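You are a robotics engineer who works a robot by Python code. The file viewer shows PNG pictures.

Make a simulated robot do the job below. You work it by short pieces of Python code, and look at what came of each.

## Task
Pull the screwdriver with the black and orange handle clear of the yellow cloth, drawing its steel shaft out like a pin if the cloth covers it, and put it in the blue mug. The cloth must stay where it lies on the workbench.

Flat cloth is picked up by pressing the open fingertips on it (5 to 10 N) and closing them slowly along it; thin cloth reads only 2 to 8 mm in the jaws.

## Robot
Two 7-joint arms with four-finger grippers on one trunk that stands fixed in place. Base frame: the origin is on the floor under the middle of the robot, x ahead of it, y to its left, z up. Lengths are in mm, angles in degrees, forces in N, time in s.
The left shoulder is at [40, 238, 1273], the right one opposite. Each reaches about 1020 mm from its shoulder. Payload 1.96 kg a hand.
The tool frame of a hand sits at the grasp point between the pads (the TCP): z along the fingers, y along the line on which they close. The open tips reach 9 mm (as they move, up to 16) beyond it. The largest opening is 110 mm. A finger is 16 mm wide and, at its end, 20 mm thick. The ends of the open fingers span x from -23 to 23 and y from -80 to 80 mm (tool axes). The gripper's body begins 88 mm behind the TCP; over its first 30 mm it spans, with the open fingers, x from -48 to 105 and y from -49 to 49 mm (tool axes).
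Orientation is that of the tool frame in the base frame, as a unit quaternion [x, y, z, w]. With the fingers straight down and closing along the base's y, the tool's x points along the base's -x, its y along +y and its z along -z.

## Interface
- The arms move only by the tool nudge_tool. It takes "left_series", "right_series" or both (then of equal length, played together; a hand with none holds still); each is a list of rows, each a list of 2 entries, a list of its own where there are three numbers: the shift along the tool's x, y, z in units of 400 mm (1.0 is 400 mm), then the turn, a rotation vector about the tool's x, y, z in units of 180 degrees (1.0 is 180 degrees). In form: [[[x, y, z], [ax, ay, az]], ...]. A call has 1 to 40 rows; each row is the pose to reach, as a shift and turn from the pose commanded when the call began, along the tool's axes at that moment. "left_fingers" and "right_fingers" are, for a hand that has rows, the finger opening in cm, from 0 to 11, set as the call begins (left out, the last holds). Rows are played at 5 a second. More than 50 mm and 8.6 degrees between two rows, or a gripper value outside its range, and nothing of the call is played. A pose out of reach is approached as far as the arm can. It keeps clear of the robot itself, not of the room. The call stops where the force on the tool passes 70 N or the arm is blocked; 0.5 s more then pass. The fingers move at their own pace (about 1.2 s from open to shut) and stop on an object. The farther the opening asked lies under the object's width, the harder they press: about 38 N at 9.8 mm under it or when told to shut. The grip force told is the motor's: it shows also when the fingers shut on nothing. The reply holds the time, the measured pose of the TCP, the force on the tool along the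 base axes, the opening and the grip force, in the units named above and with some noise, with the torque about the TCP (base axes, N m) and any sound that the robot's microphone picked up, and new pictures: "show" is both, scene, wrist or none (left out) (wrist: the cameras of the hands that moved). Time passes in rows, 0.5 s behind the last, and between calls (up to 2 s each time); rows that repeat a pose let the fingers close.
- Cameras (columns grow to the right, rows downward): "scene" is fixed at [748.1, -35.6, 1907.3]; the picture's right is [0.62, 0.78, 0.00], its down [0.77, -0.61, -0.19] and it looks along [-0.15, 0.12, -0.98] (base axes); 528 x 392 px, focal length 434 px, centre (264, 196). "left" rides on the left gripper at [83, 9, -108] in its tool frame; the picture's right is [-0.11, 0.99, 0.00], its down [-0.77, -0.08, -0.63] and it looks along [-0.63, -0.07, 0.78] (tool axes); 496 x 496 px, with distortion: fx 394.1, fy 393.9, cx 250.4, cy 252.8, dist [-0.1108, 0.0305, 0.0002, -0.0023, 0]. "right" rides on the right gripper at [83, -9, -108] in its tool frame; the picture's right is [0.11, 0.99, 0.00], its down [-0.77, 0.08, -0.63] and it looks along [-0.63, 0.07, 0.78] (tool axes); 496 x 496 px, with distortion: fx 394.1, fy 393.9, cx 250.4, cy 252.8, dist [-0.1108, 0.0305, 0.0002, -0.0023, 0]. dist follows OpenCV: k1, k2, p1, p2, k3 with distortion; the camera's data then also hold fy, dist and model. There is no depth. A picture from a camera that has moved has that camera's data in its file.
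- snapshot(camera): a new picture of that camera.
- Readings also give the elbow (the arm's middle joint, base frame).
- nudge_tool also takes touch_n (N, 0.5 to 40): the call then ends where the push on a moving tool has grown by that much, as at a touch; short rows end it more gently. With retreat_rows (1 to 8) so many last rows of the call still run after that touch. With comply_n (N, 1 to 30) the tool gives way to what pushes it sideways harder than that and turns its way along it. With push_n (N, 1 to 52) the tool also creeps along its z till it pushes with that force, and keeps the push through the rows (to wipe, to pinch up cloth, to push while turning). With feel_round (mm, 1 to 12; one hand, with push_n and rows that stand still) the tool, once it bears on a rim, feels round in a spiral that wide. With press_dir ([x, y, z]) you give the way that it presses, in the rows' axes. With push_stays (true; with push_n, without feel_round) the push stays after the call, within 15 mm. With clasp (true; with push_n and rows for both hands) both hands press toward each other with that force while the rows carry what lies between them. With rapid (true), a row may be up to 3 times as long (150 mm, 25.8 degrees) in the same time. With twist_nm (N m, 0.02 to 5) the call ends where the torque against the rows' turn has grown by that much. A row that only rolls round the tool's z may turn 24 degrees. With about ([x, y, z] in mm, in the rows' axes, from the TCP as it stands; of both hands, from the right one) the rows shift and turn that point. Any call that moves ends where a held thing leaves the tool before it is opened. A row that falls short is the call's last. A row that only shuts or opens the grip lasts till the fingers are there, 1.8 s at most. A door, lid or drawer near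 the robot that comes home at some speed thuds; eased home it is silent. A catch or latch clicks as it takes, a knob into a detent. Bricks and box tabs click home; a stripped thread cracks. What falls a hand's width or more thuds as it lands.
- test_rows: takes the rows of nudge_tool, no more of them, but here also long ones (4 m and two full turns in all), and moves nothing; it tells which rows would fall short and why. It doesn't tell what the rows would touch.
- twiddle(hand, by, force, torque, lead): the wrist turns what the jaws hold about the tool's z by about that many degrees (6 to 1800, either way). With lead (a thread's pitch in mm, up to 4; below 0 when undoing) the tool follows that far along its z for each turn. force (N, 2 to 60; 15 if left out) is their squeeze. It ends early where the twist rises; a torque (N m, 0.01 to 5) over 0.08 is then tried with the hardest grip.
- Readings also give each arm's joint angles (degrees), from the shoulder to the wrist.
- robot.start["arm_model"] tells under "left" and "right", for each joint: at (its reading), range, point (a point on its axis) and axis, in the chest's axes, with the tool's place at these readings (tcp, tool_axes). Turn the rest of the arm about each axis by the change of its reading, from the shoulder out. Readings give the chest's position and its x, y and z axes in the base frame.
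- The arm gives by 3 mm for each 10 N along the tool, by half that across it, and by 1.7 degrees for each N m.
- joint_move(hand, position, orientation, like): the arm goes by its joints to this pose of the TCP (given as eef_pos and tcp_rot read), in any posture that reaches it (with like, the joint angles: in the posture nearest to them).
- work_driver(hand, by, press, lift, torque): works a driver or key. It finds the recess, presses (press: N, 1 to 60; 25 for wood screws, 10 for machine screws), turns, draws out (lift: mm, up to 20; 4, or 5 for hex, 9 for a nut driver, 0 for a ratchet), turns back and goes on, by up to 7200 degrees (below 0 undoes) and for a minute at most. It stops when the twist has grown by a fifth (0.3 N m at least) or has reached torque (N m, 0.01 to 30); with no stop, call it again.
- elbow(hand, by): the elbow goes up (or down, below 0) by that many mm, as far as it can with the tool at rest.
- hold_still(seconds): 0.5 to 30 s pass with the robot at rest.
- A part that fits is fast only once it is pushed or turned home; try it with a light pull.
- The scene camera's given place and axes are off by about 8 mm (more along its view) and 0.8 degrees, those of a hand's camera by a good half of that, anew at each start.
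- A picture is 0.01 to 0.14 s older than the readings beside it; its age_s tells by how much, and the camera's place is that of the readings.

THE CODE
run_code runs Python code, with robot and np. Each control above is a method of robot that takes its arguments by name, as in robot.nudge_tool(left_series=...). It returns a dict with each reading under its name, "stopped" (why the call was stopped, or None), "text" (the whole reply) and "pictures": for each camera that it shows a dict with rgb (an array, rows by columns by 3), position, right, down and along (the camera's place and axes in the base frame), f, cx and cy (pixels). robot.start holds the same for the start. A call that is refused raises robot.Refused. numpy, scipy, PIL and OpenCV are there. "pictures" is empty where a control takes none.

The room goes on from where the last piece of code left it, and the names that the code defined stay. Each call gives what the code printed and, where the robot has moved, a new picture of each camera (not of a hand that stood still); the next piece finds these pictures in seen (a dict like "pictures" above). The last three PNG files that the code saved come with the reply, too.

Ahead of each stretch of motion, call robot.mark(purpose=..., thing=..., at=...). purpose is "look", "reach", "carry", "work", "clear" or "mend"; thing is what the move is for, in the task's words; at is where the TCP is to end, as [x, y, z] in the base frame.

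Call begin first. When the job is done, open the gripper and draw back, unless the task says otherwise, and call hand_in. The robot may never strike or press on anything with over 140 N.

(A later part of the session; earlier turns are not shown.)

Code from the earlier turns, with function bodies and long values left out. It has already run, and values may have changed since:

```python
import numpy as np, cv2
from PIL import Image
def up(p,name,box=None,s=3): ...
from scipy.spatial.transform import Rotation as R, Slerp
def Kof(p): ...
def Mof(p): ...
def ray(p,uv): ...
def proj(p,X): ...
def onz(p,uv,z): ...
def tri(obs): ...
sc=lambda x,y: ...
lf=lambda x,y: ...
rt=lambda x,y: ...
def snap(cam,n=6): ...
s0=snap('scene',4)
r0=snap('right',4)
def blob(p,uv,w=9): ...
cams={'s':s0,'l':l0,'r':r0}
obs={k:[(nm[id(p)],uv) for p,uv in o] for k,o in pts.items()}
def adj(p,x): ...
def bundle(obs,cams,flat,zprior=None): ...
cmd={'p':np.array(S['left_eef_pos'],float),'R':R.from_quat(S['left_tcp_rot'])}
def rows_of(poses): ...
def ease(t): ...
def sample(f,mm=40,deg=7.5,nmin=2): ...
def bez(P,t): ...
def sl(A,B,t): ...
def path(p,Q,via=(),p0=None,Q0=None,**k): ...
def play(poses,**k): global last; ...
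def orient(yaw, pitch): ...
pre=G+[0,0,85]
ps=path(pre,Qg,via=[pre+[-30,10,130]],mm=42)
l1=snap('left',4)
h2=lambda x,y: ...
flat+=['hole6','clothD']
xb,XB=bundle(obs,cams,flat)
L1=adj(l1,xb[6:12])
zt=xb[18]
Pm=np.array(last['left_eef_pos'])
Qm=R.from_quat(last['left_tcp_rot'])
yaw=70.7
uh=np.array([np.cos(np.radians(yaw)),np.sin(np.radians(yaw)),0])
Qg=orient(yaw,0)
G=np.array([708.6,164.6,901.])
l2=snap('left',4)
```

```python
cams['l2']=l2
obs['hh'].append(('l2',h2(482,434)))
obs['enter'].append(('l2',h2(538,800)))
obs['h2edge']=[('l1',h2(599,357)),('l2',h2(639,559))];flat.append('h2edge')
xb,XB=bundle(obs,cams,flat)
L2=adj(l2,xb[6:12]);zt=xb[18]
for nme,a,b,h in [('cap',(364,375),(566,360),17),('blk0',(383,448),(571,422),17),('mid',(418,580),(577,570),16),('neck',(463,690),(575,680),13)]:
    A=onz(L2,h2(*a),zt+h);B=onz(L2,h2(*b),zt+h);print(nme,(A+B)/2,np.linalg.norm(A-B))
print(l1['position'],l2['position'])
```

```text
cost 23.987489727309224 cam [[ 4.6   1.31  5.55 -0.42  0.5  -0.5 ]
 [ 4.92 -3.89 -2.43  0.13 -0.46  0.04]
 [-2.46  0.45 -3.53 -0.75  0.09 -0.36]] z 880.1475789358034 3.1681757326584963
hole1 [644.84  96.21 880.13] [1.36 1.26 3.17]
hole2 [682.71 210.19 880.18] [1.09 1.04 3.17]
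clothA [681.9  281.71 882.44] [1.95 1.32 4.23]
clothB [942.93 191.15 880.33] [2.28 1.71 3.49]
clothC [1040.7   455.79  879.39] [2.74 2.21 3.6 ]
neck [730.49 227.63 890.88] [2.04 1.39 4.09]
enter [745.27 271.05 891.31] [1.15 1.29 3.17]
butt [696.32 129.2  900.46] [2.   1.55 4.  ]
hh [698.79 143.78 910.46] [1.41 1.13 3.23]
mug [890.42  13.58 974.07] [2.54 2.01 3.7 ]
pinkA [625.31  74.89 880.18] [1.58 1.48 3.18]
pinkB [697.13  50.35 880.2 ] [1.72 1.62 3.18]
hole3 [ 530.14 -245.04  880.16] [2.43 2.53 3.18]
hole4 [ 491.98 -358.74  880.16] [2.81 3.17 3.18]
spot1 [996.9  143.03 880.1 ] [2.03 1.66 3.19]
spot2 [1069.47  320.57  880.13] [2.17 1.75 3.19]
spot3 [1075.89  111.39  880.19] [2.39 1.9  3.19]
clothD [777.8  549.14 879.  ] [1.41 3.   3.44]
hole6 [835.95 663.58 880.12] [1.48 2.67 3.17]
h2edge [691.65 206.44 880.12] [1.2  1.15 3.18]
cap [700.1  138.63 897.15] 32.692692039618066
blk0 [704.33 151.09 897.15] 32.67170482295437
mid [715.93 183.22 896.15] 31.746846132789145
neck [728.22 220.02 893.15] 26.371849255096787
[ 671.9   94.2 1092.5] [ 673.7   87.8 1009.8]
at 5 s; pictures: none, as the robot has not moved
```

```python
G2=G+[0,0,-3]
robot.mark(purpose='reach',thing='screwdriver with the black and orange handle',at=[float(v) for v in G2])
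play([(G+(G2-G)*t,Qg) for t in (.4,.7,.9,1)],left_fingers=2.0)
l3=snap('left',3)
up(l3,'a.png',None,2)
```

```text
time: 6.3
left_eef_pos: [710.4, 163.4, 902.8]
left_tcp_rot: [-0.579, 0.816, -0.001, 0.001]
left_wrist_force: [-0.1, -0.8, 4.3]
left_torque: [-0.01, -0.04, -0.01]
left_grip_width: 30.8
left_finger_force: 33.1
left_joint angles: [76.5, 23.4, -87.1, 68.8, -131.6, 100.0, -94.4]
left_elbow: [445.8, 382.4, 1177.4]
right_eef_pos: [429.0, -122.3, 1245.0]
right_tcp_rot: [-0.07, 0.998, 0.0, 0.0]
right_wrist_force: [-0.2, -0.6, -0.3]
right_torque: [0.05, 0.01, -0.02]
right_grip_width: 109.9
right_finger_force: 0.0
right_joint angles: [103.3, 33.1, -72.2, 121.1, -115.5, 132.5, -143.9]
right_elbow: [416.1, -453.0, 1375.6]
left joints allow a turn about the tool's z of: [80.0, -280.0]
chest position: [0.3, 0.2, 1272.7]
chest axes: [[1.0, 0.0, 0.0001], [0.0, 1.0, 0.0001], [-0.0001, -0.0001, 1.0]]
at 6 s; pictures: scene, left, a.png
```

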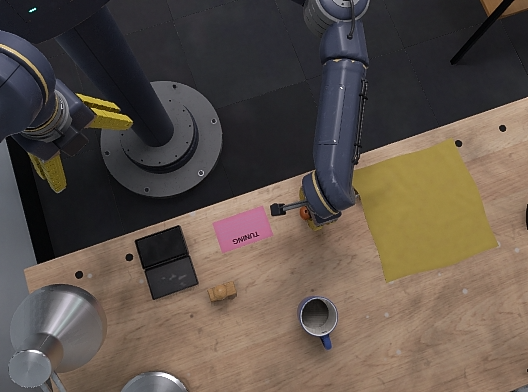

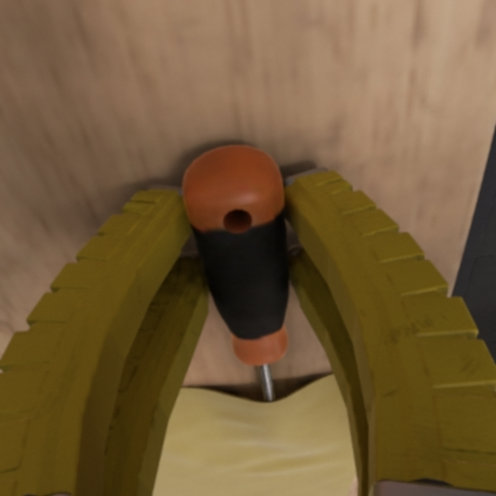

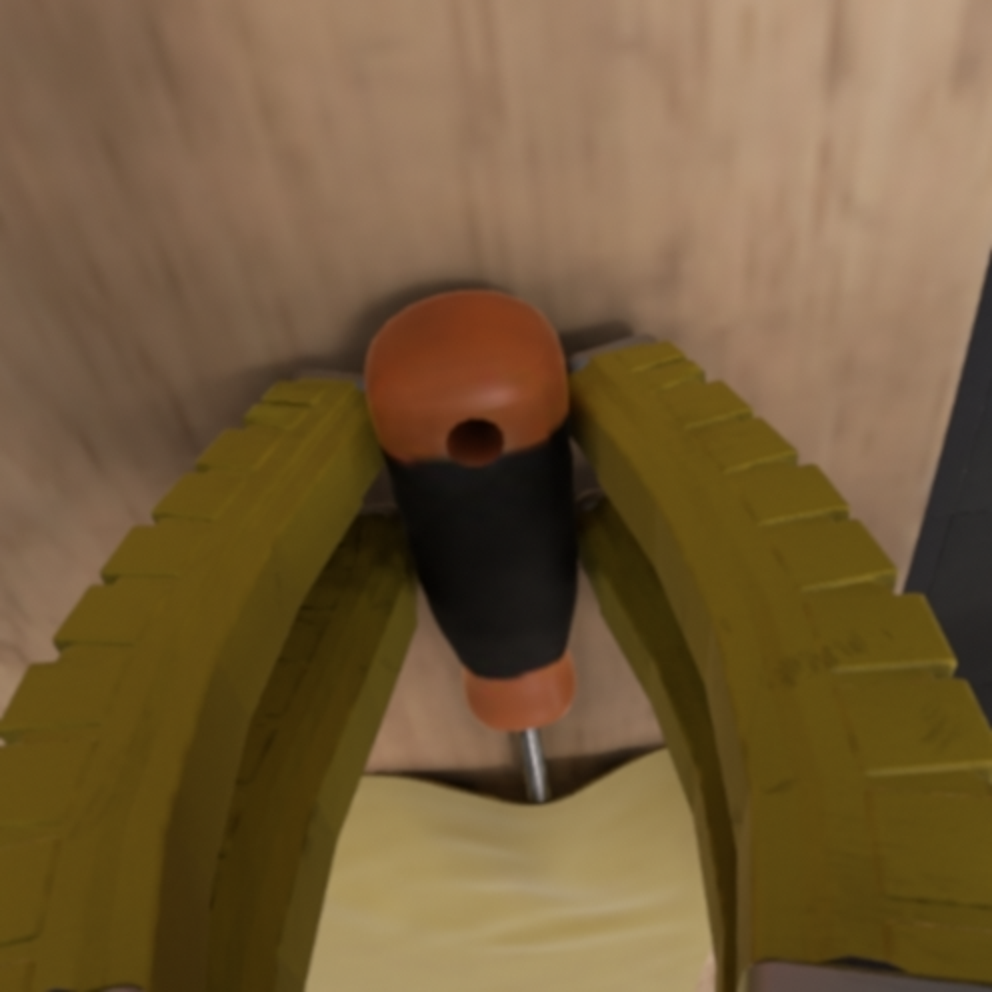

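```python
E=G-uh*105;E[2]=906.5
robot.mark(purpose='work',thing='screwdriver with the black and orange handle, drawn clear of the yellow cloth',at=[float(v) for v in E])
p0=cmd['p'].copy();n=16;ps=[]
for i in range(1,n+1):
    p=p0+(E-p0)*ease(i/n);p[2]=p0[2]+(E[2]-p0[2])*min(1,np.sin(min(1,i/4)*np.pi/2));ps.append((p,Qg))
play(ps)
l4=snap('left',4);s4=snap('scene',4)
up(l4,'a.png',None,2);up(s4,'b.png',(200,120,528,360),3)
```

```text
time: 9.7
left_eef_pos: [673.9, 64.6, 906.6]
left_tcp_rot: [-0.579, 0.815, 0.0, 0.0]
left_wrist_force: [0.2, -0.6, -0.8]
left_torque: [-0.03, 0.0, 0.0]
left_grip_width: 29.9
left_finger_force: 33.5
left_joint angles: [76.1, 16.8, -87.1, 73.7, -134.6, 102.8, -84.2]
left_elbow: [463.4, 337.8, 1172.0]
right_eef_pos: [429.2, -122.3, 1245.0]
right_tcp_rot: [-0.07, 0.998, 0.0, 0.0]
right_wrist_force: [-0.6, 0.0, 0.2]
right_torque: [-0.02, 0.0, -0.02]
right_grip_width: 109.9
right_finger_force: 0.1
right_joint angles: [103.3, 33.1, -72.3, 121.1, -115.5, 132.5, -143.9]
right_elbow: [416.1, -453.0, 1375.6]
left joints allow a turn about the tool's z of: [90.0, -270.0]
chest position: [0.5, 0.2, 1272.7]
chest axes: [[1.0, 0.0, -0.0001], [0.0, 1.0, 0.0001], [0.0001, -0.0001, 1.0]]
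at 10 s; pictures: scene, left, a.png, b.png
```

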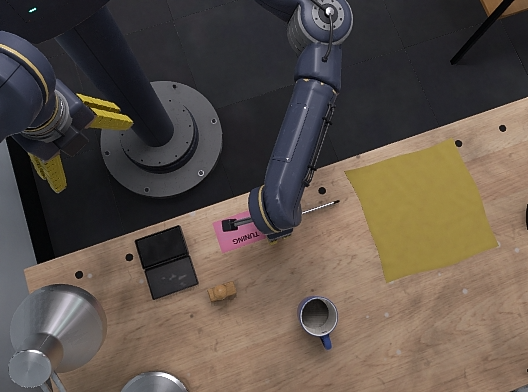

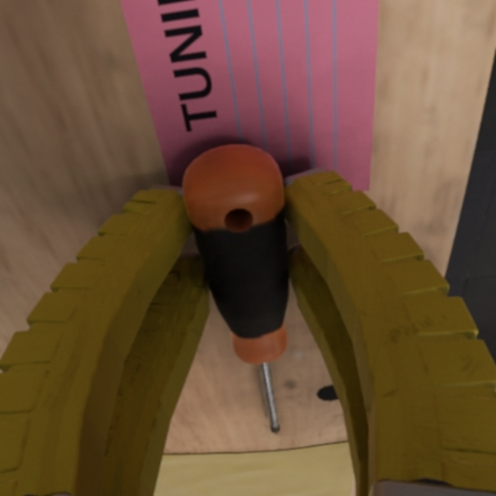

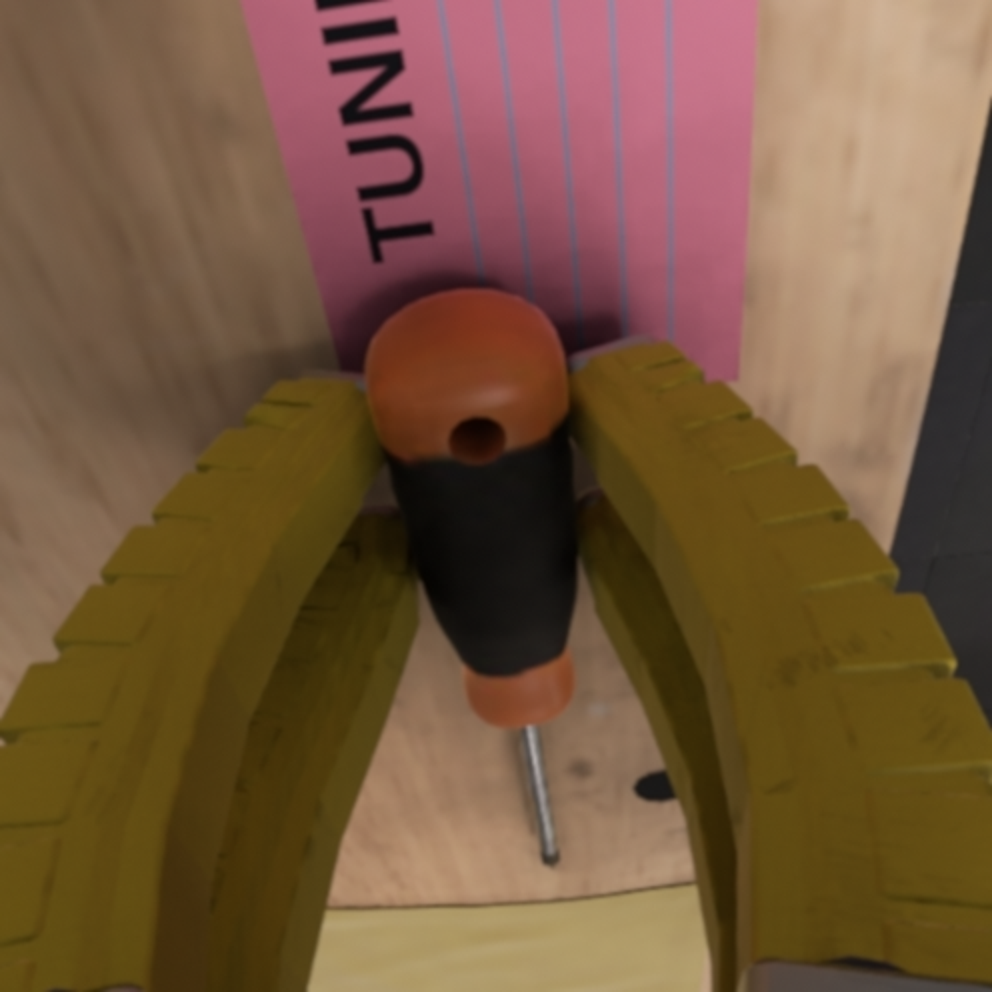

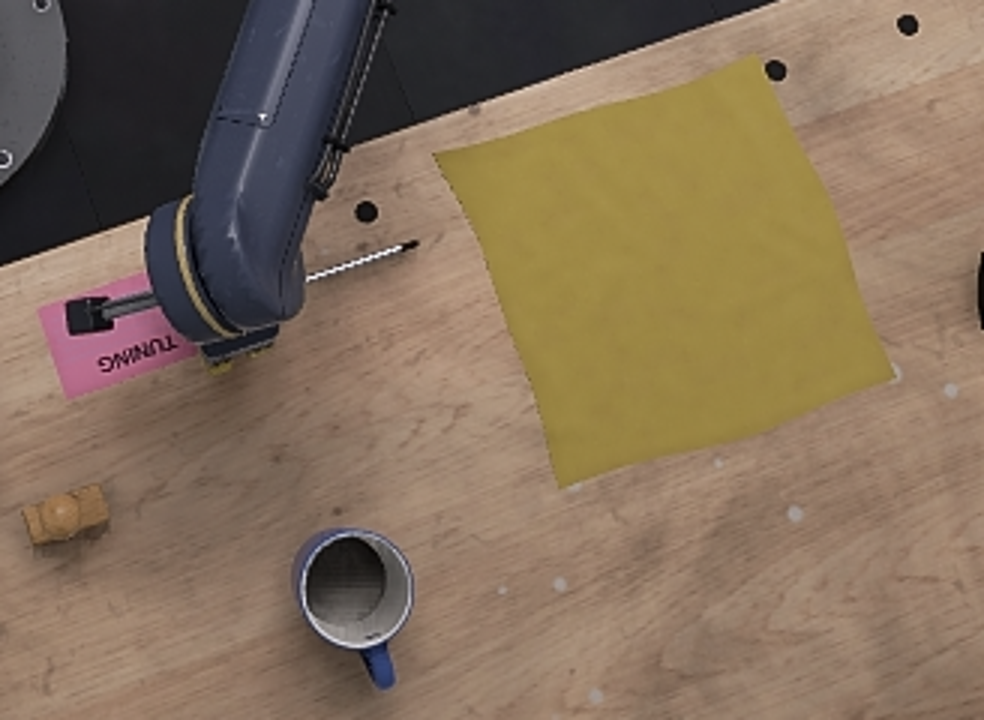

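```python
Pm=np.array(last['left_eef_pos']);Qm=R.from_quat(last['left_tcp_rot'])
cams['l4']=l4
obs['tip']=[('s',(200+419.5/3-.5,120+243.5/3-.5)),('l4',h2(551,864))]
obs['pinkA'].append(('l4',h2(738,380)))
obs['h2edge'].append(('l4',h2(634,788)))
obs['knot']=[('s',(290+315.5/14-.5,285+75.5/14-.5)),('r',(225+640.5/11-.5,300+145.5/11-.5))];flat.append('knot')
obs['mug']=[('s',(290+405.5/14-.5,285+443.5/14-.5)),('r',(225+413.5/11-.5,300+744.5/11-.5))]
xb,XB=bundle(obs,cams,flat,zprior=883)
print('tip in tool',Qm.inv().apply(XB['tip']-Pm))
Sa=adj(s0,xb[:6]);Ra=adj(r0,xb[12:18])
def circ(c,r,z): 
    a=np.linspace(0,2*np.pi,60);return np.c_[c[0]+r*np.cos(a),c[1]+r*np.sin(a),np.full(60,z)]
def over(p,curves,name,box,k):
    im=np.array(Image.fromarray(p['rgb']).crop(box).resize(((box[2]-box[0])*k,(box[3]-box[1])*k),Image.BICUBIC))
    for c in curves:
        q=(proj(p,c)+.5-box[:2])*k-.5
        for a in q:cv2.circle(im,(int(round(a[0])),int(round(a[1]))),2,(255,0,0),-1)
    Image.fromarray(im).save(name)
M=XB['mug'];cv=[circ(M,41,M[2]),circ(M,36.5,M[2]),circ(M,39,883)]
over(Sa,cv,'a.png',(290,285,350,355),12);over(Ra,cv,'b.png',(225,300,300,390),10)
```

```text
cost 25.703206728902792 cam [[ 4.21  0.22  4.49 -0.43  0.54 -0.43]
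 [ 4.71 -2.52 -4.02  0.1  -0.44  0.12]
 [-1.78  1.4  -4.82 -0.79  0.09 -0.28]] z 882.8737845768447 0.6864677528537994
hole1 [644.56  96.55 882.85] [1.23 1.19 0.74]
hole2 [682.77 210.12 882.85] [1.02 1.03 0.74]
clothA [681.89 281.76 885.11] [1.93 1.31 3.01]
clothB [942.46 191.06 883.08] [2.14 1.63 1.58]
clothC [1040.56  455.31  882.22] [2.62 2.02 1.79]
neck [730.33 227.68 893.57] [2.01 1.36 2.73]
enter [745.48 271.05 893.56] [1.1  1.27 1.18]
butt [696.03 129.42 903.12] [1.92 1.51 2.58]
hh [698.95 143.84 912.58] [1.31 1.08 1.29]
mug [890.27  14.21 975.74] [2.36 1.89 2.38]
pinkA [624.47  76.02 883.  ] [1.2  1.16 0.75]
pinkB [696.7   50.72 882.92] [1.56 1.54 0.75]
hole3 [ 529.55 -243.95  882.88] [2.1  2.2  0.75]
hole4 [ 491.31 -357.31  882.88] [2.41 2.73 0.75]
spot1 [996.31 142.94 882.83] [1.78 1.53 0.75]
spot2 [1069.12  320.22  882.87] [1.97 1.57 0.75]
spot3 [1075.16  111.25  882.92] [2.08 1.73 0.75]
clothD [778.1  548.79 881.65] [1.36 2.9  1.6 ]
hole6 [836.29 663.03 882.84] [1.35 2.37 0.75]
h2edge [691.79 206.08 882.8 ] [1.06 1.13 0.75]
tip [728.83 225.16 891.23] [1.32 2.27 1.51]
knot [849.79  43.61 882.87] [2.02 1.83 0.75]
tip in tool [-169.69    0.98   15.37]
at 10 s; pictures: a.png, b.png
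```

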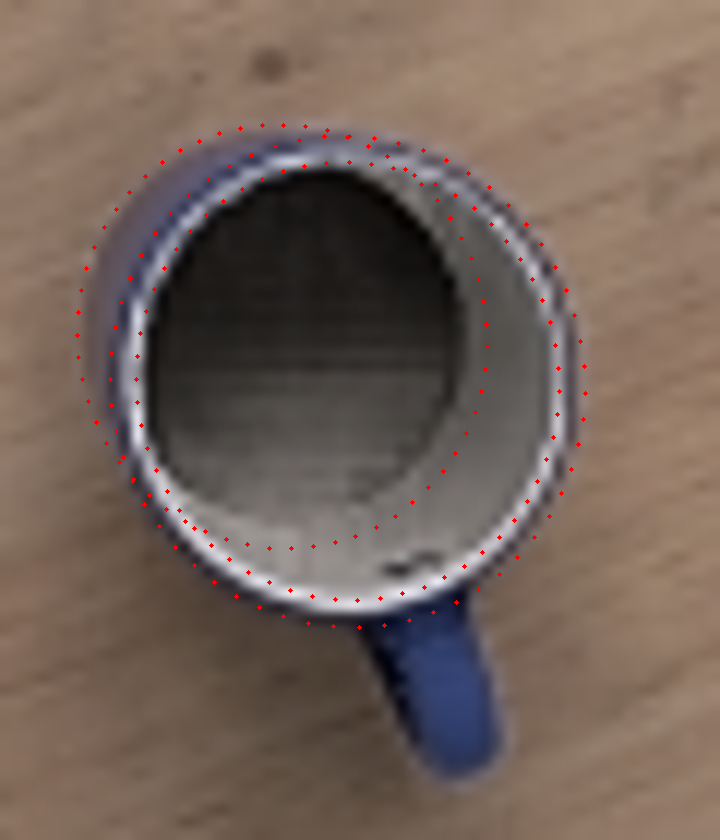

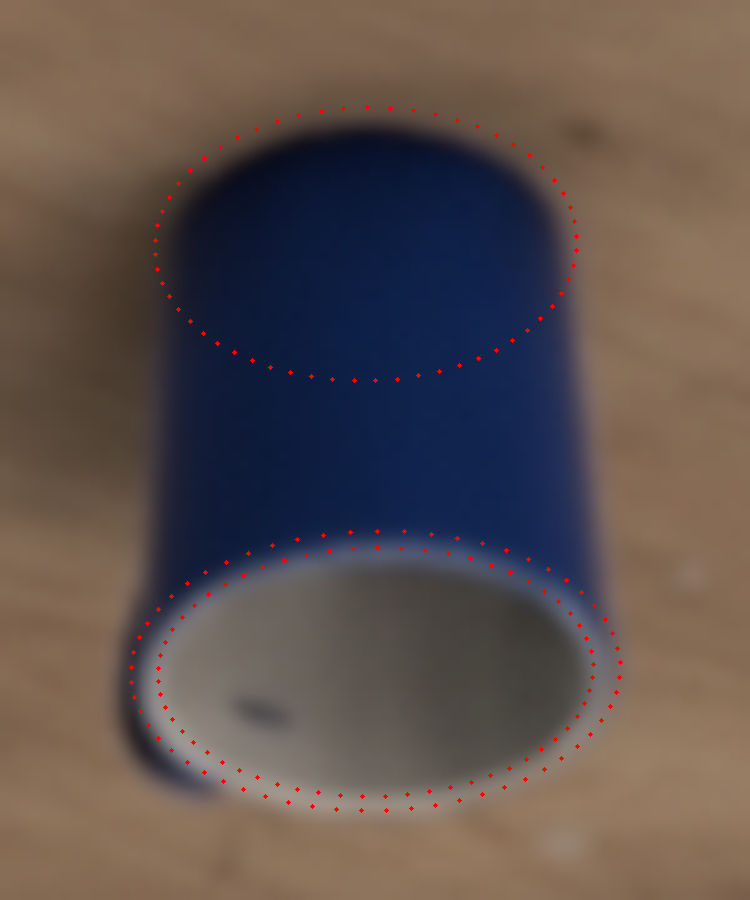

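```python
tipT=np.array([-169.7,1,15.4])
def pose_tip(T,fy,pit):
    Q=orient(fy,pit);return (np.array(T,float)-Q.apply(tipT),Q)
for fy in (140,147,154,160):
    h=np.array([np.cos(np.radians(fy)),np.sin(np.radians(fy)),0])
    A=pose_tip([M[0],M[1],1003]+3*h,fy,67);B=pose_tip(np.array([M[0],M[1],884])+27*h,fy,60)
    ps=path(*A,via=[cmd['p']+[0,0,170],A[0]+[-130,50,30]],mm=42,deg=7)
    t=robot.test_rows(left_series=rows_of(ps+[B]));print(fy,len(ps),A[0],B[0],t['text'])
    for Z in (A,B):print('  wrist dist',np.linalg.norm(Z[0]+Z[1].apply([0,0,-228])-[40,238,1273]))
for p,Q in ps:
    T=p+Q.apply(tipT);print(p,T,np.linalg.norm(T[:2]-M[:2]).round())
```

```text
140 20 [ 928.55  -16.6  1165.23] [ 925.02  -13.64 1038.66] every row is in reach
  wrist dist 737.7941857107231
  wrist dist 753.9457220591746
147 21 [ 932.02  -11.71 1165.23] [ 928.15   -9.19 1038.66] every row is in reach
  wrist dist 728.9373437968272
  wrist dist 745.6973143380948
154 22 [ 934.87   -6.43 1165.23] [ 930.72   -4.4  1038.66] every row is in reach
  wrist dist 722.7396538521267
  wrist dist 739.9284550366785
160 23 [ 936.78   -1.65 1165.23] [ 932.44   -0.07 1038.66] every row is in reach
  wrist dist 719.668488741948
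  wrist dist 737.0688219803709
[673.91  65.5  909.3 ] [727.9  226.3  893.04] 267.0
[674.08  65.48 917.33] [724.73 227.09 898.56] 270.0
[674.75  65.39 929.92] [720.12 228.04 907.07] 273.0
[676.39  65.16 946.37] [714.76 228.73 917.94] 277.0
[679.51  64.72 965.89] [709.45 228.68 930.44] 281.0
[684.58  63.96 987.67] [704.97 227.37 943.86] 282.0
[ 691.98   62.81 1010.86] [702.07 224.33 957.53] 282.0
[ 701.94   61.16 1034.61] [701.4  219.17 970.81] 279.0
[ 714.54   58.95 1058.11] [703.45 211.59 983.17] 272.0
[ 729.69   56.13 1080.58] [708.56 201.45 994.14] 261.0
[ 747.13   52.66 1101.32] [ 716.86  188.79 1003.4 ] 246.0
[ 766.47   48.53 1119.77] [ 728.29  173.79 1010.73] 227.0
[ 787.18   43.8  1135.47] [ 742.56  156.83 1016.02] 205.0
[ 808.68   38.53 1148.16] [ 759.2   138.39 1019.26] 181.0
[ 830.33   32.85 1157.75] [ 777.58  119.09 1020.58] 154.0
[ 851.45   26.91 1164.33] [ 796.92   99.61 1020.19] 127.0
[ 871.41   20.92 1168.18] [ 816.39   80.66 1018.39] 99.0
[ 889.62   15.11 1169.75] [ 835.08   62.95 1015.57] 74.0
[ 905.51    9.75 1169.63] [ 852.1    47.16 1012.2 ] 50.0
[ 918.6     5.12 1168.46] [ 866.6    33.94 1008.77] 31.0
[ 928.45    1.51 1166.95] [ 877.79   23.86 1005.79] 16.0
[ 934.64   -0.83 1165.71] [ 884.95   17.47 1003.74] 6.0
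[ 936.78   -1.65 1165.23] [ 887.45   15.24 1003.  ] 3.0
at 10 s; pictures: scene
```

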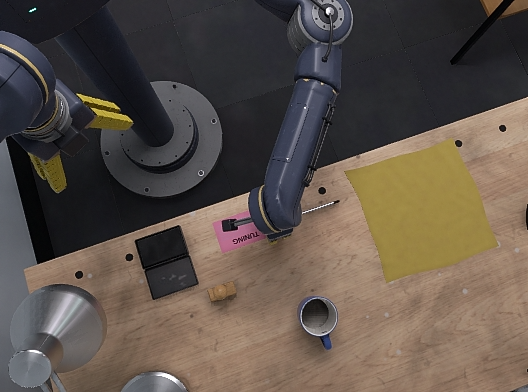

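```python
fy=147;h=np.array([np.cos(np.radians(fy)),np.sin(np.radians(fy)),0])
A=pose_tip([M[0],M[1],1001]+3*h,fy,67);B=pose_tip(np.array([M[0],M[1],889])+27*h,fy,60)
robot.mark(purpose='carry',thing='screwdriver with the black and orange handle, to the blue mug',at=[float(v) for v in B[0]])
ps=path(*A,via=[cmd['p']+[0,0,170],A[0]+[-130,50,30]],mm=42,deg=7)
play(ps)
l5=snap('left',4);s5=snap('scene',4)
up(l5,'a.png',None,2);up(s5,'b.png',(250,250,400,392),6)
```

```text
time: 14.2
left_eef_pos: [932.6, -11.7, 1164.2]
left_tcp_rot: [0.8, -0.237, 0.528, 0.159]
left_wrist_force: [0.1, 0.2, -0.8]
left_torque: [0.04, 0.0, -0.03]
left_grip_width: 29.9
left_finger_force: 32.6
left_joint angles: [70.1, 4.2, -39.3, 54.5, -149.0, 53.2, -17.3]
left_elbow: [463.5, 250.3, 1146.1]
right_eef_pos: [429.2, -122.1, 1245.0]
right_tcp_rot: [-0.07, 0.998, 0.0, 0.0]
right_wrist_force: [-0.8, 0.3, 0.1]
right_torque: [-0.01, 0.01, 0.0]
right_grip_width: 109.9
right_finger_force: 0.1
right_joint angles: [103.3, 33.1, -72.3, 121.1, -115.5, 132.5, -143.9]
right_elbow: [416.1, -453.0, 1375.6]
left joints allow a turn about the tool's z of: [280.0, -200.0]
chest position: [0.4, 0.3, 1272.7]
chest axes: [[1.0, 0.0, 0.0], [0.0, 1.0, 0.0], [0.0, 0.0, 1.0]]
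at 14 s; pictures: scene, left, a.png, b.png
```

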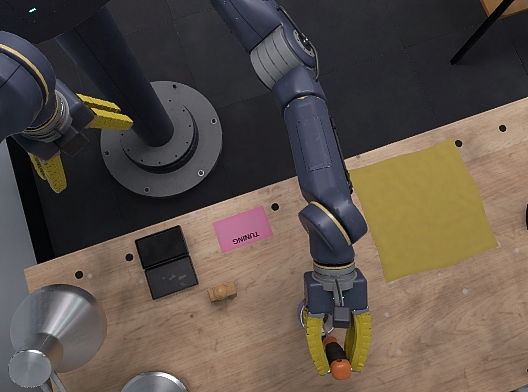

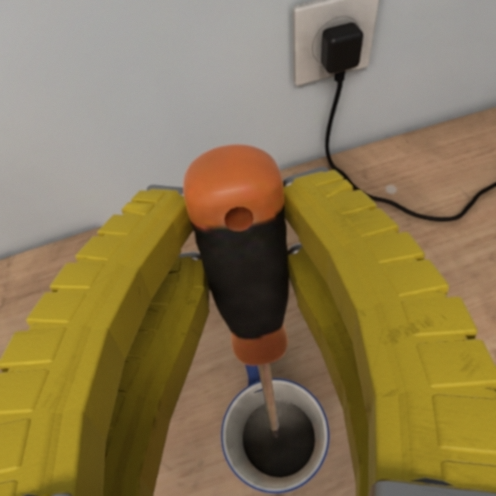

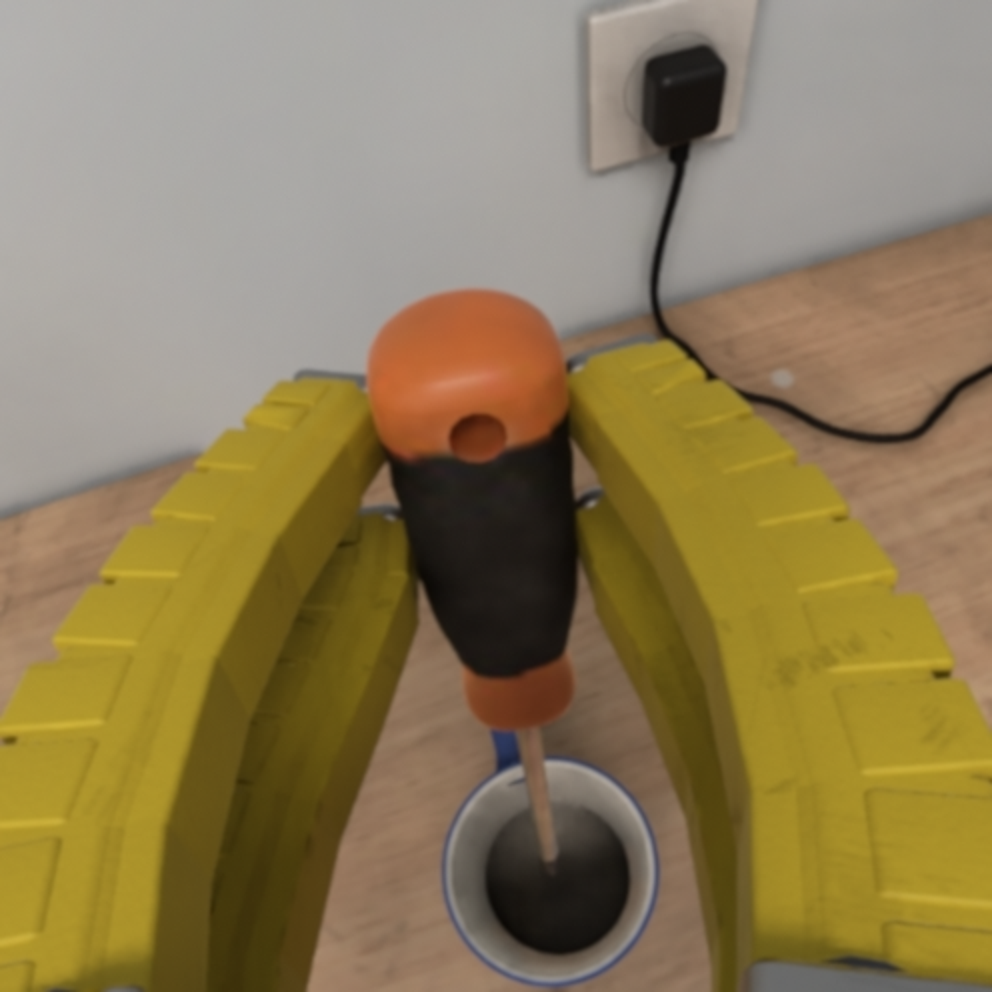

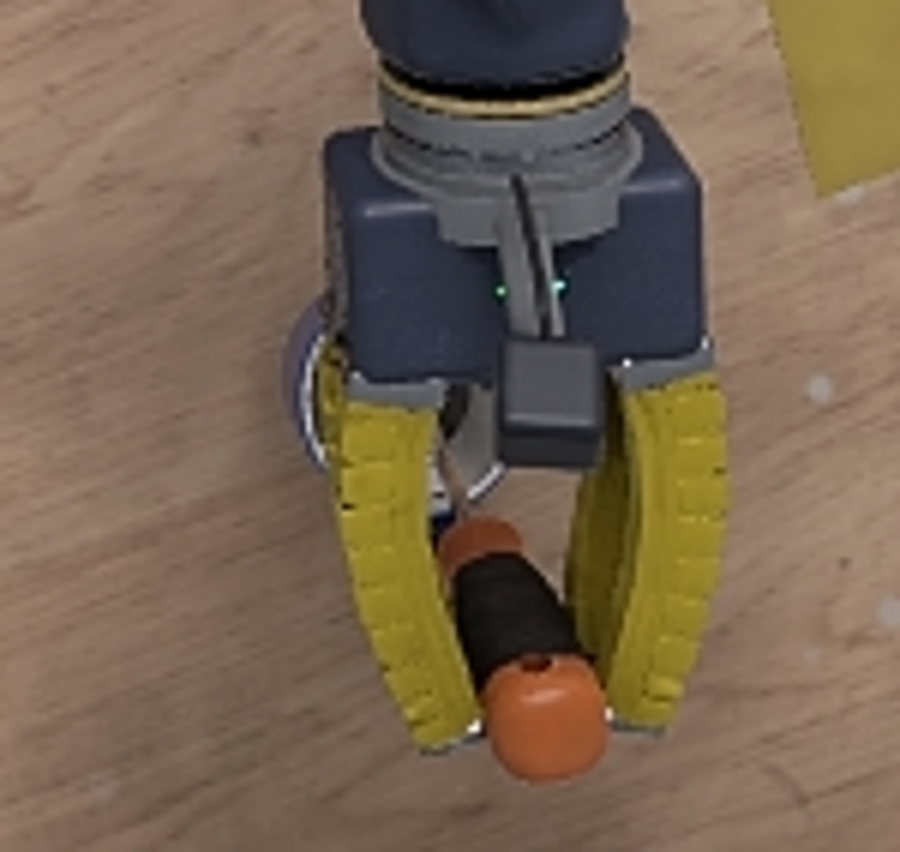

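```python
L5=adj(l5,xb[6:12]);Pm=np.array(last['left_eef_pos']);Qm=R.from_quat(last['left_tcp_rot'])
def fitc(P):
    P=np.array(P)[:,:2];x=np.linalg.lstsq(np.c_[2*P,np.ones(len(P))],(P**2).sum(1),rcond=None)[0];return x[:2],np.sqrt(x[2]+x[0]**2+x[1]**2)
print('rim',fitc([onz(L5,h2(*q),976) for q in [(443,870),(659,870),(556,757),(553,985)]]))
for z in (886,890,895):print('floor',z,fitc([onz(L5,h2(*q),z) for q in [(486,880),(629,880),(560,802),(558,953)]]))
print('tip',proj(L5,Pm+Qm.apply(tipT))*2,Pm+Qm.apply(tipT))
for z in (886,890,895,905):print('floor in scene',z,fitc([onz(Sa,(290+(q[0]+.5)/14-.5,285+(q[1]+.5)/14-.5),z) for q in [(420,203),(500,265),(543,385),(520,490),(430,585),(345,613),(240,590)]]))
over(L5,[circ(M,39.5,976),circ(M,32,889)],'a.png',(200,340,350,496),6)
```

```text
rim (array([890.66,  16.12]), np.float64(39.8195695446702))
floor 886 (array([891.23,  16.71]), np.float64(33.73007080793204))
floor 890 (array([891.02,  16.68]), np.float64(33.39508591966745))
floor 895 (array([890.76,  16.64]), np.float64(32.97635480933335))
tip [[552.15 867.41]] [ 887.86   15.54 1002.05]
floor in scene 886 (array([890.33,  14.13]), np.float64(34.15879782976738))
floor in scene 890 (array([889.78,  13.95]), np.float64(34.0244271931213))
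floor in scene 895 (array([889.09,  13.72]), np.float64(33.856463897321646))
floor in scene 905 (array([887.71,  13.27]), np.float64(33.52053730569585))
at 14 s; pictures: a.png
```

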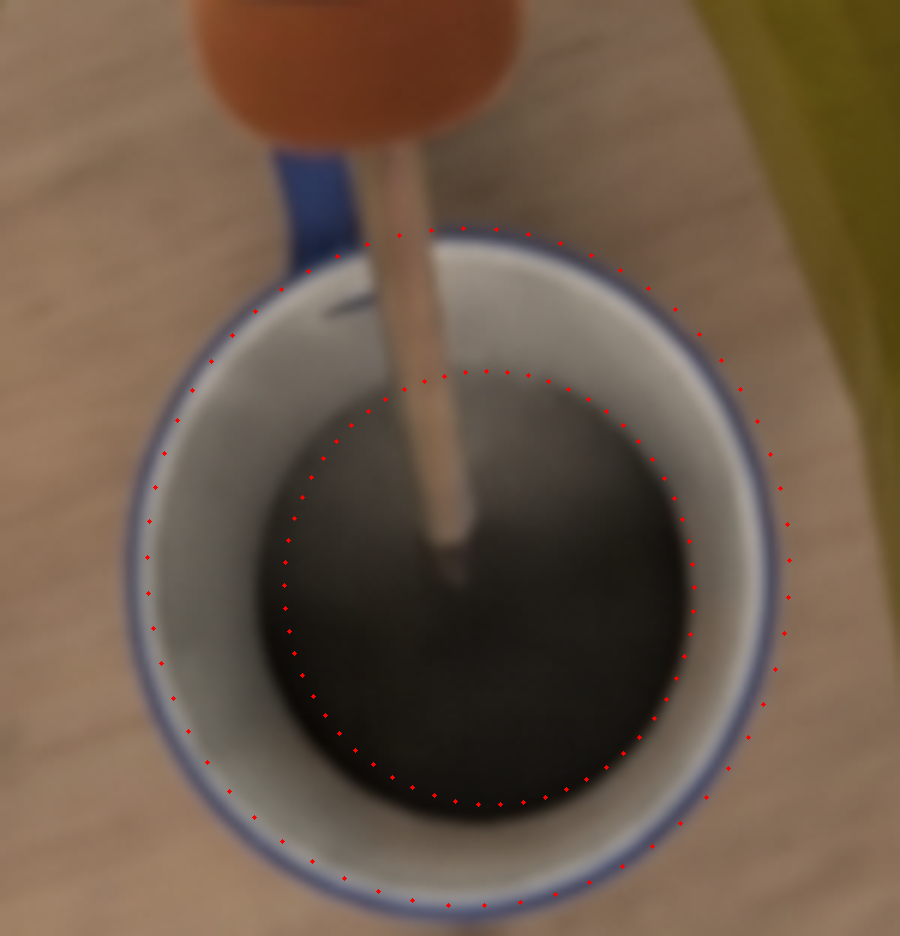

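```python
Mc=np.array([890.6,16,0])
B1=pose_tip(Mc+[0,0,904]+22*h,fy,60.5);B2=pose_tip(Mc+[0,0,882]+24*h,fy,60)
robot.mark(purpose='carry',thing='screwdriver with the black and orange handle, into the blue mug',at=[float(v) for v in pose_tip(Mc+[0,0,889]+24*h,fy,60)[0]])
o=play(path(*B1,mm=22))
if not o['stopped'] and abs(o['left_wrist_force'][2]+0.8)<2.5:
    n=13
    o=play([(B1[0]+(B2[0]-B1[0])*i/n,sl(B1[1],B2[1],i/n)) for i in range(1,n+1)],touch_n=2.5)
Pm=np.array(last['left_eef_pos']);Qm=R.from_quat(last['left_tcp_rot']);print('tip',Pm+Qm.apply(tipT),o['stopped'])
l6=snap('left',4);s6=snap('scene',4)
up(l6,'a.png',None,2);up(s6,'b.png',(250,250,400,392),6)
```

```text
time: 16.1
left_eef_pos: [932.5, -12.1, 1060.1]
left_tcp_rot: [0.828, -0.244, 0.484, 0.142]
left_wrist_force: [-0.5, 0.5, -0.3]
left_torque: [0.0, -0.02, 0.0]
left_grip_width: 29.9
left_finger_force: 32.7
left_joint angles: [66.5, 2.8, -41.8, 47.6, -146.9, 50.0, -20.2]
left_elbow: [455.4, 239.2, 1119.6]
right_eef_pos: [429.3, -122.3, 1245.0]
right_tcp_rot: [-0.07, 0.998, 0.0, 0.0]
right_wrist_force: [0.3, 1.1, -0.3]
right_torque: [0.01, 0.02, 0.01]
right_grip_width: 109.9
right_finger_force: 0.1
right_joint angles: [103.3, 33.1, -72.3, 121.1, -115.5, 132.5, -143.9]
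right_elbow: [416.1, -453.0, 1375.6]
left joints allow a turn about the tool's z of: [180.0, -200.0]
chest position: [0.5, 0.3, 1272.7]
chest axes: [[1.0, 0.0, -0.0001], [0.0, 1.0, 0.0], [0.0001, 0.0, 1.0]]
time: 19.2
left_eef_pos: [931.3, -10.2, 1041.0]
left_tcp_rot: [0.83, -0.247, 0.48, 0.142]
left_wrist_force: [-0.1, -0.3, -0.5]
left_torque: [0.02, 0.02, 0.01]
left_grip_width: 29.9
left_finger_force: 33.5
left_joint angles: [65.6, 2.6, -42.0, 46.6, -146.4, 48.6, -20.6]
left_elbow: [453.7, 234.9, 1114.3]
right_eef_pos: [429.3, -122.2, 1245.0]
right_tcp_rot: [-0.07, 0.998, 0.0, 0.0]
right_wrist_force: [-0.6, 0.2, -0.3]
right_torque: [0.0, -0.02, -0.02]
right_grip_width: 109.9
right_finger_force: 0.1
right_joint angles: [103.3, 33.1, -72.3, 121.1, -115.5, 132.5, -143.9]
right_elbow: [416.1, -453.0, 1375.6]
left joints allow a turn about the tool's z of: [180.0, -210.0]
chest position: [0.5, 0.3, 1272.7]
chest axes: [[1.0, 0.0, -0.0001], [0.0, 1.0, 0.0], [0.0001, 0.0, 1.0]]
stopped in row 13 (left hand): the force on the tool changed by as much as was asked; the commanded pose now lies on the row's line, as far along as the tool got
tip [871.1   28.11 886.26] stopped in row 13 (left hand): the force on the tool changed by as much as was asked; the commanded pose now lies on the row's line, as far along as the tool got
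at 19 s; pictures: scene, left, a.png, b.png
```

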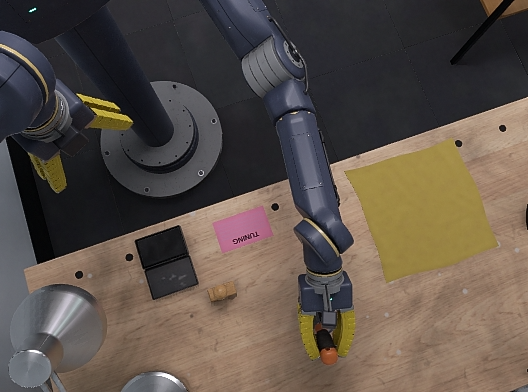

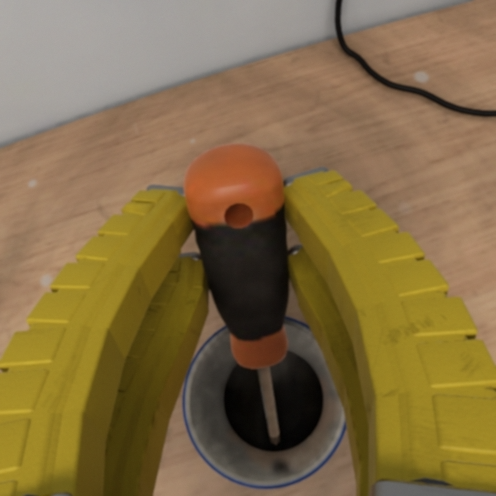

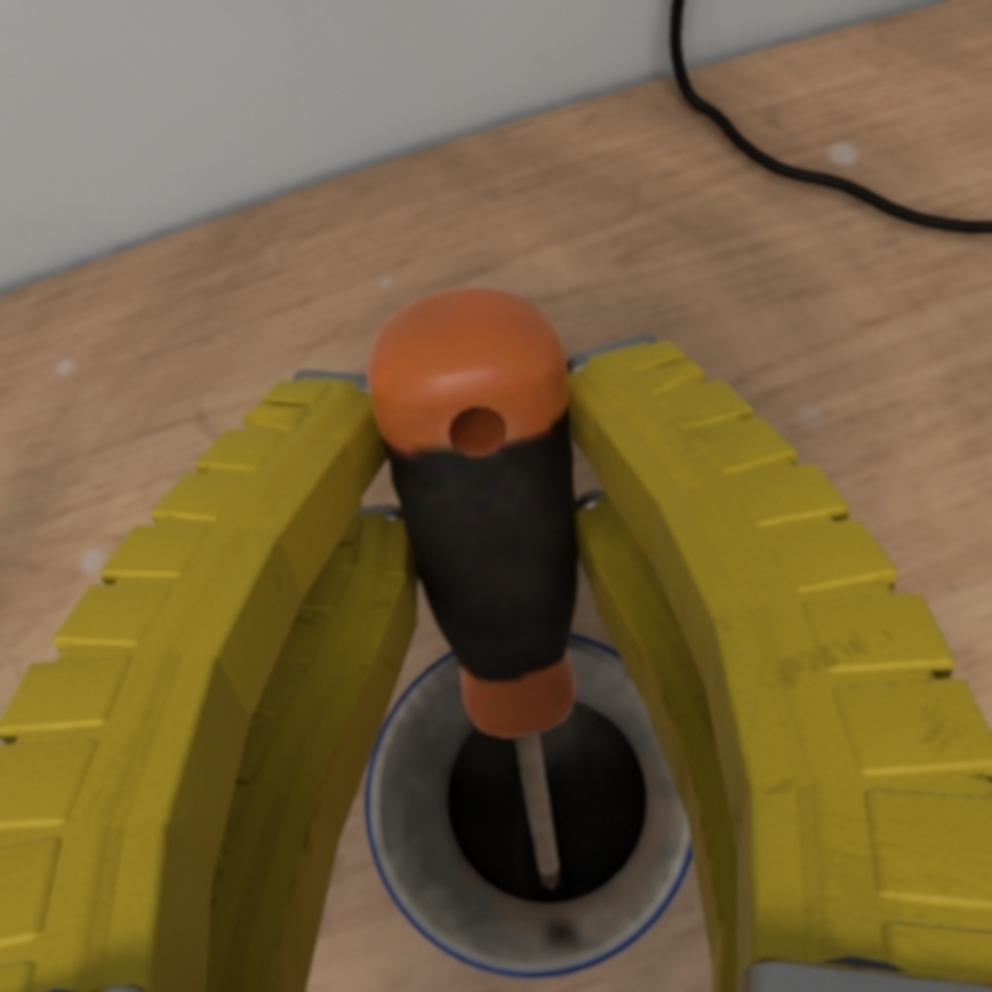

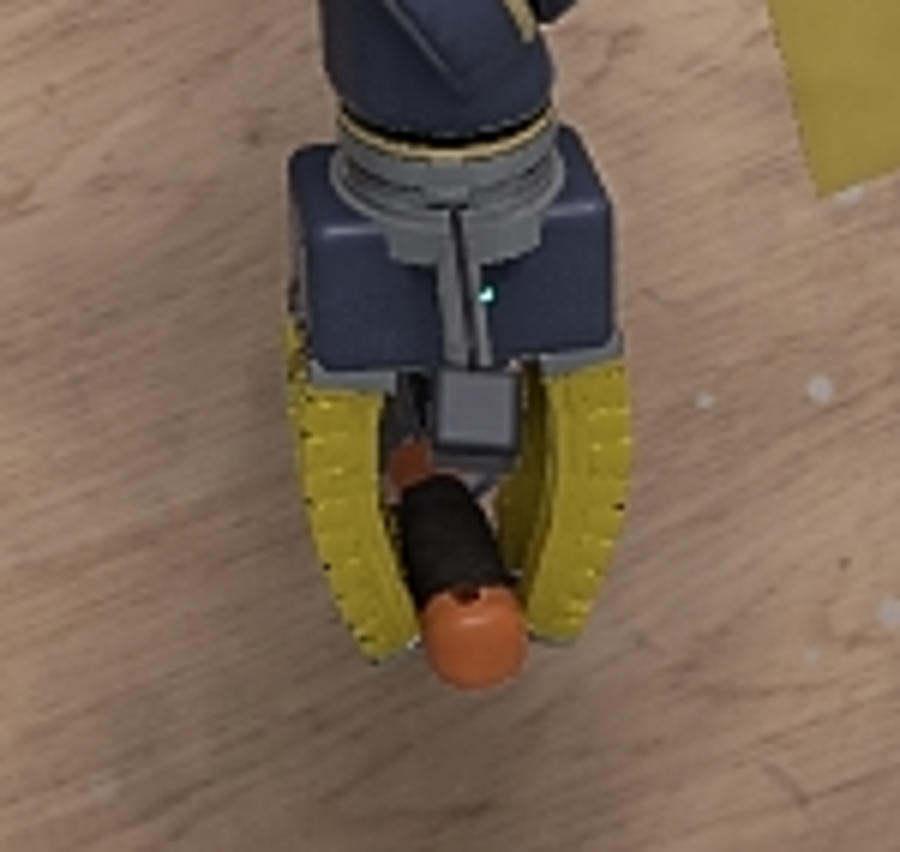

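```python
Cp=cmd['p']+cmd['R'].apply([0,0,-130])+[0,0,45]
robot.mark(purpose='clear',thing='screwdriver in the blue mug',at=[float(v) for v in Cp])
print(robot.test_rows(left_series=rows_of(path(Cp,cmd['R'])))['text'])
play([(cmd['p'].copy(),cmd['R'])],left_fingers=6.5)
l7=snap('left',3);up(l7,'a.png',None,2)
```

```text
every row is in reach
time: 20.2
left_eef_pos: [931.8, -10.6, 1042.5]
left_tcp_rot: [0.83, -0.247, 0.48, 0.142]
left_wrist_force: [0.7, -0.3, -0.4]
left_mean force: [0.16, 0.1, -0.38]
left_torque: [-0.02, 0.0, 0.0]
left_grip_width: 65.2
left_finger_force: 2.4
left_joint angles: [65.6, 2.7, -42.0, 46.9, -146.5, 48.8, -20.5]
left_elbow: [455.0, 236.7, 1113.4]
right_eef_pos: [429.2, -122.3, 1245.0]
right_tcp_rot: [-0.07, 0.998, 0.0, 0.0]
right_wrist_force: [0.2, -0.2, -0.3]
right_mean force: [0.16, 0.35, 0.19]
right_torque: [-0.01, 0.01, -0.03]
right_grip_width: 109.9
right_finger_force: 0.0
right_joint angles: [103.3, 33.1, -72.3, 121.1, -115.5, 132.5, -143.9]
right_elbow: [416.1, -453.0, 1375.6]
left joints allow a turn about the tool's z of: [180.0, -210.0]
chest position: [0.4, 0.3, 1272.7]
chest axes: [[1.0, 0.0, 0.0], [0.0, 1.0, 0.0], [0.0, 0.0, 1.0]]
at 20 s; pictures: scene, left, a.png
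```

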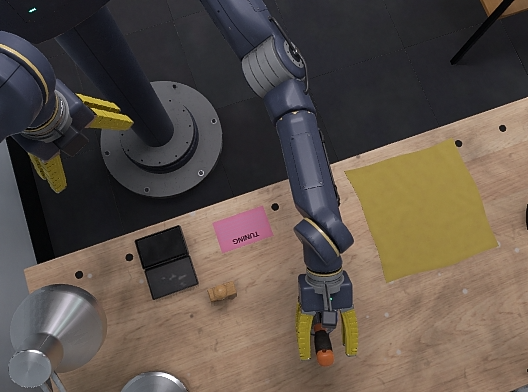

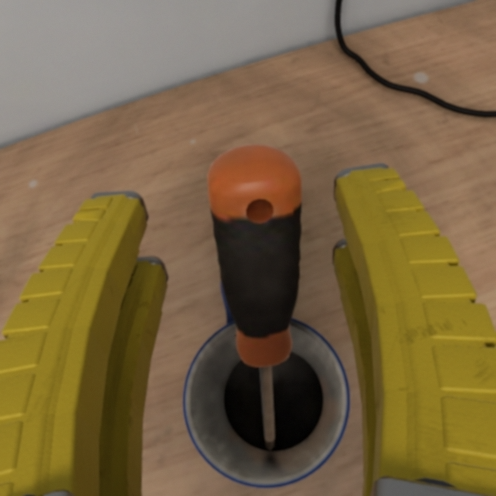

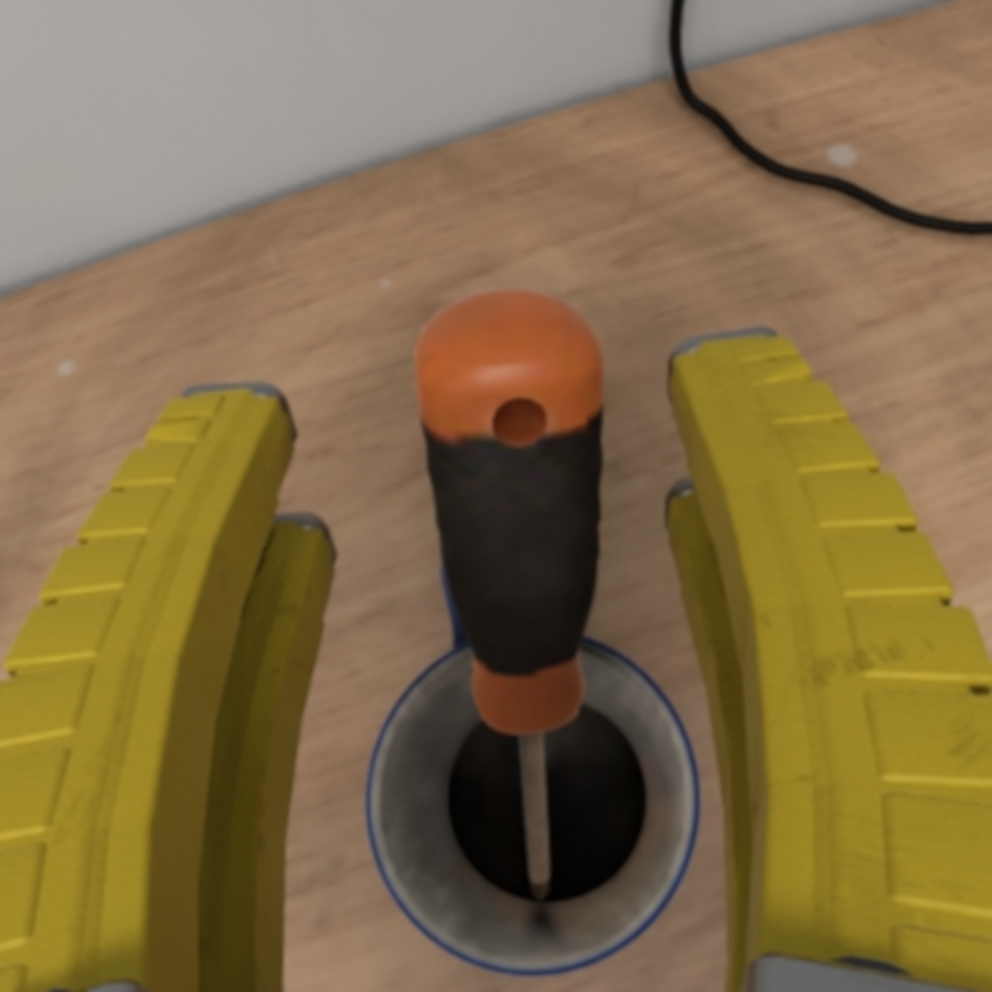

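```python
robot.mark(purpose='clear',thing='screwdriver in the blue mug',at=[float(v) for v in Cp])
play(path(Cp,cmd['R'],via=[cmd['p']+cmd['R'].apply([0,0,-70])],mm=32))
l8=snap('left',3);s8=snap('scene',4);r8=snap('right',3)
up(s8,'a.png',(200,120,528,392),3);up(r8,'b.png',(160,220,400,496),3)
d=np.abs(s8['rgb'].astype(int)-s0['rgb']).clip(0,85).astype(np.uint8)*3;up(d,'c.png',None,2)
```

```text
time: 22.2
left_eef_pos: [836.3, 50.8, 1152.1]
left_tcp_rot: [0.83, -0.246, 0.48, 0.141]
left_wrist_force: [-0.2, -0.6, 0.3]
left_torque: [-0.01, 0.03, 0.0]
left_grip_width: 65.2
left_finger_force: 3.0
left_joint angles: [65.0, 19.0, -45.2, 82.9, -154.6, 71.1, -6.8]
left_elbow: [438.2, 360.9, 1113.3]
right_eef_pos: [429.2, -122.3, 1245.0]
right_tcp_rot: [-0.07, 0.998, 0.0, 0.0]
right_wrist_force: [-0.2, -1.1, -0.3]
right_torque: [0.0, 0.02, 0.03]
right_grip_width: 109.9
right_finger_force: 0.1
right_joint angles: [103.3, 33.1, -72.3, 121.1, -115.5, 132.5, -143.9]
right_elbow: [416.1, -453.0, 1375.6]
left joints allow a turn about the tool's z of: [280.0, -190.0]
chest position: [0.4, 0.3, 1272.7]
chest axes: [[1.0, 0.0, 0.0], [0.0, 1.0, 0.0], [0.0, 0.0, 1.0]]
at 22 s; pictures: scene, left, a.png, b.png, c.png
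```

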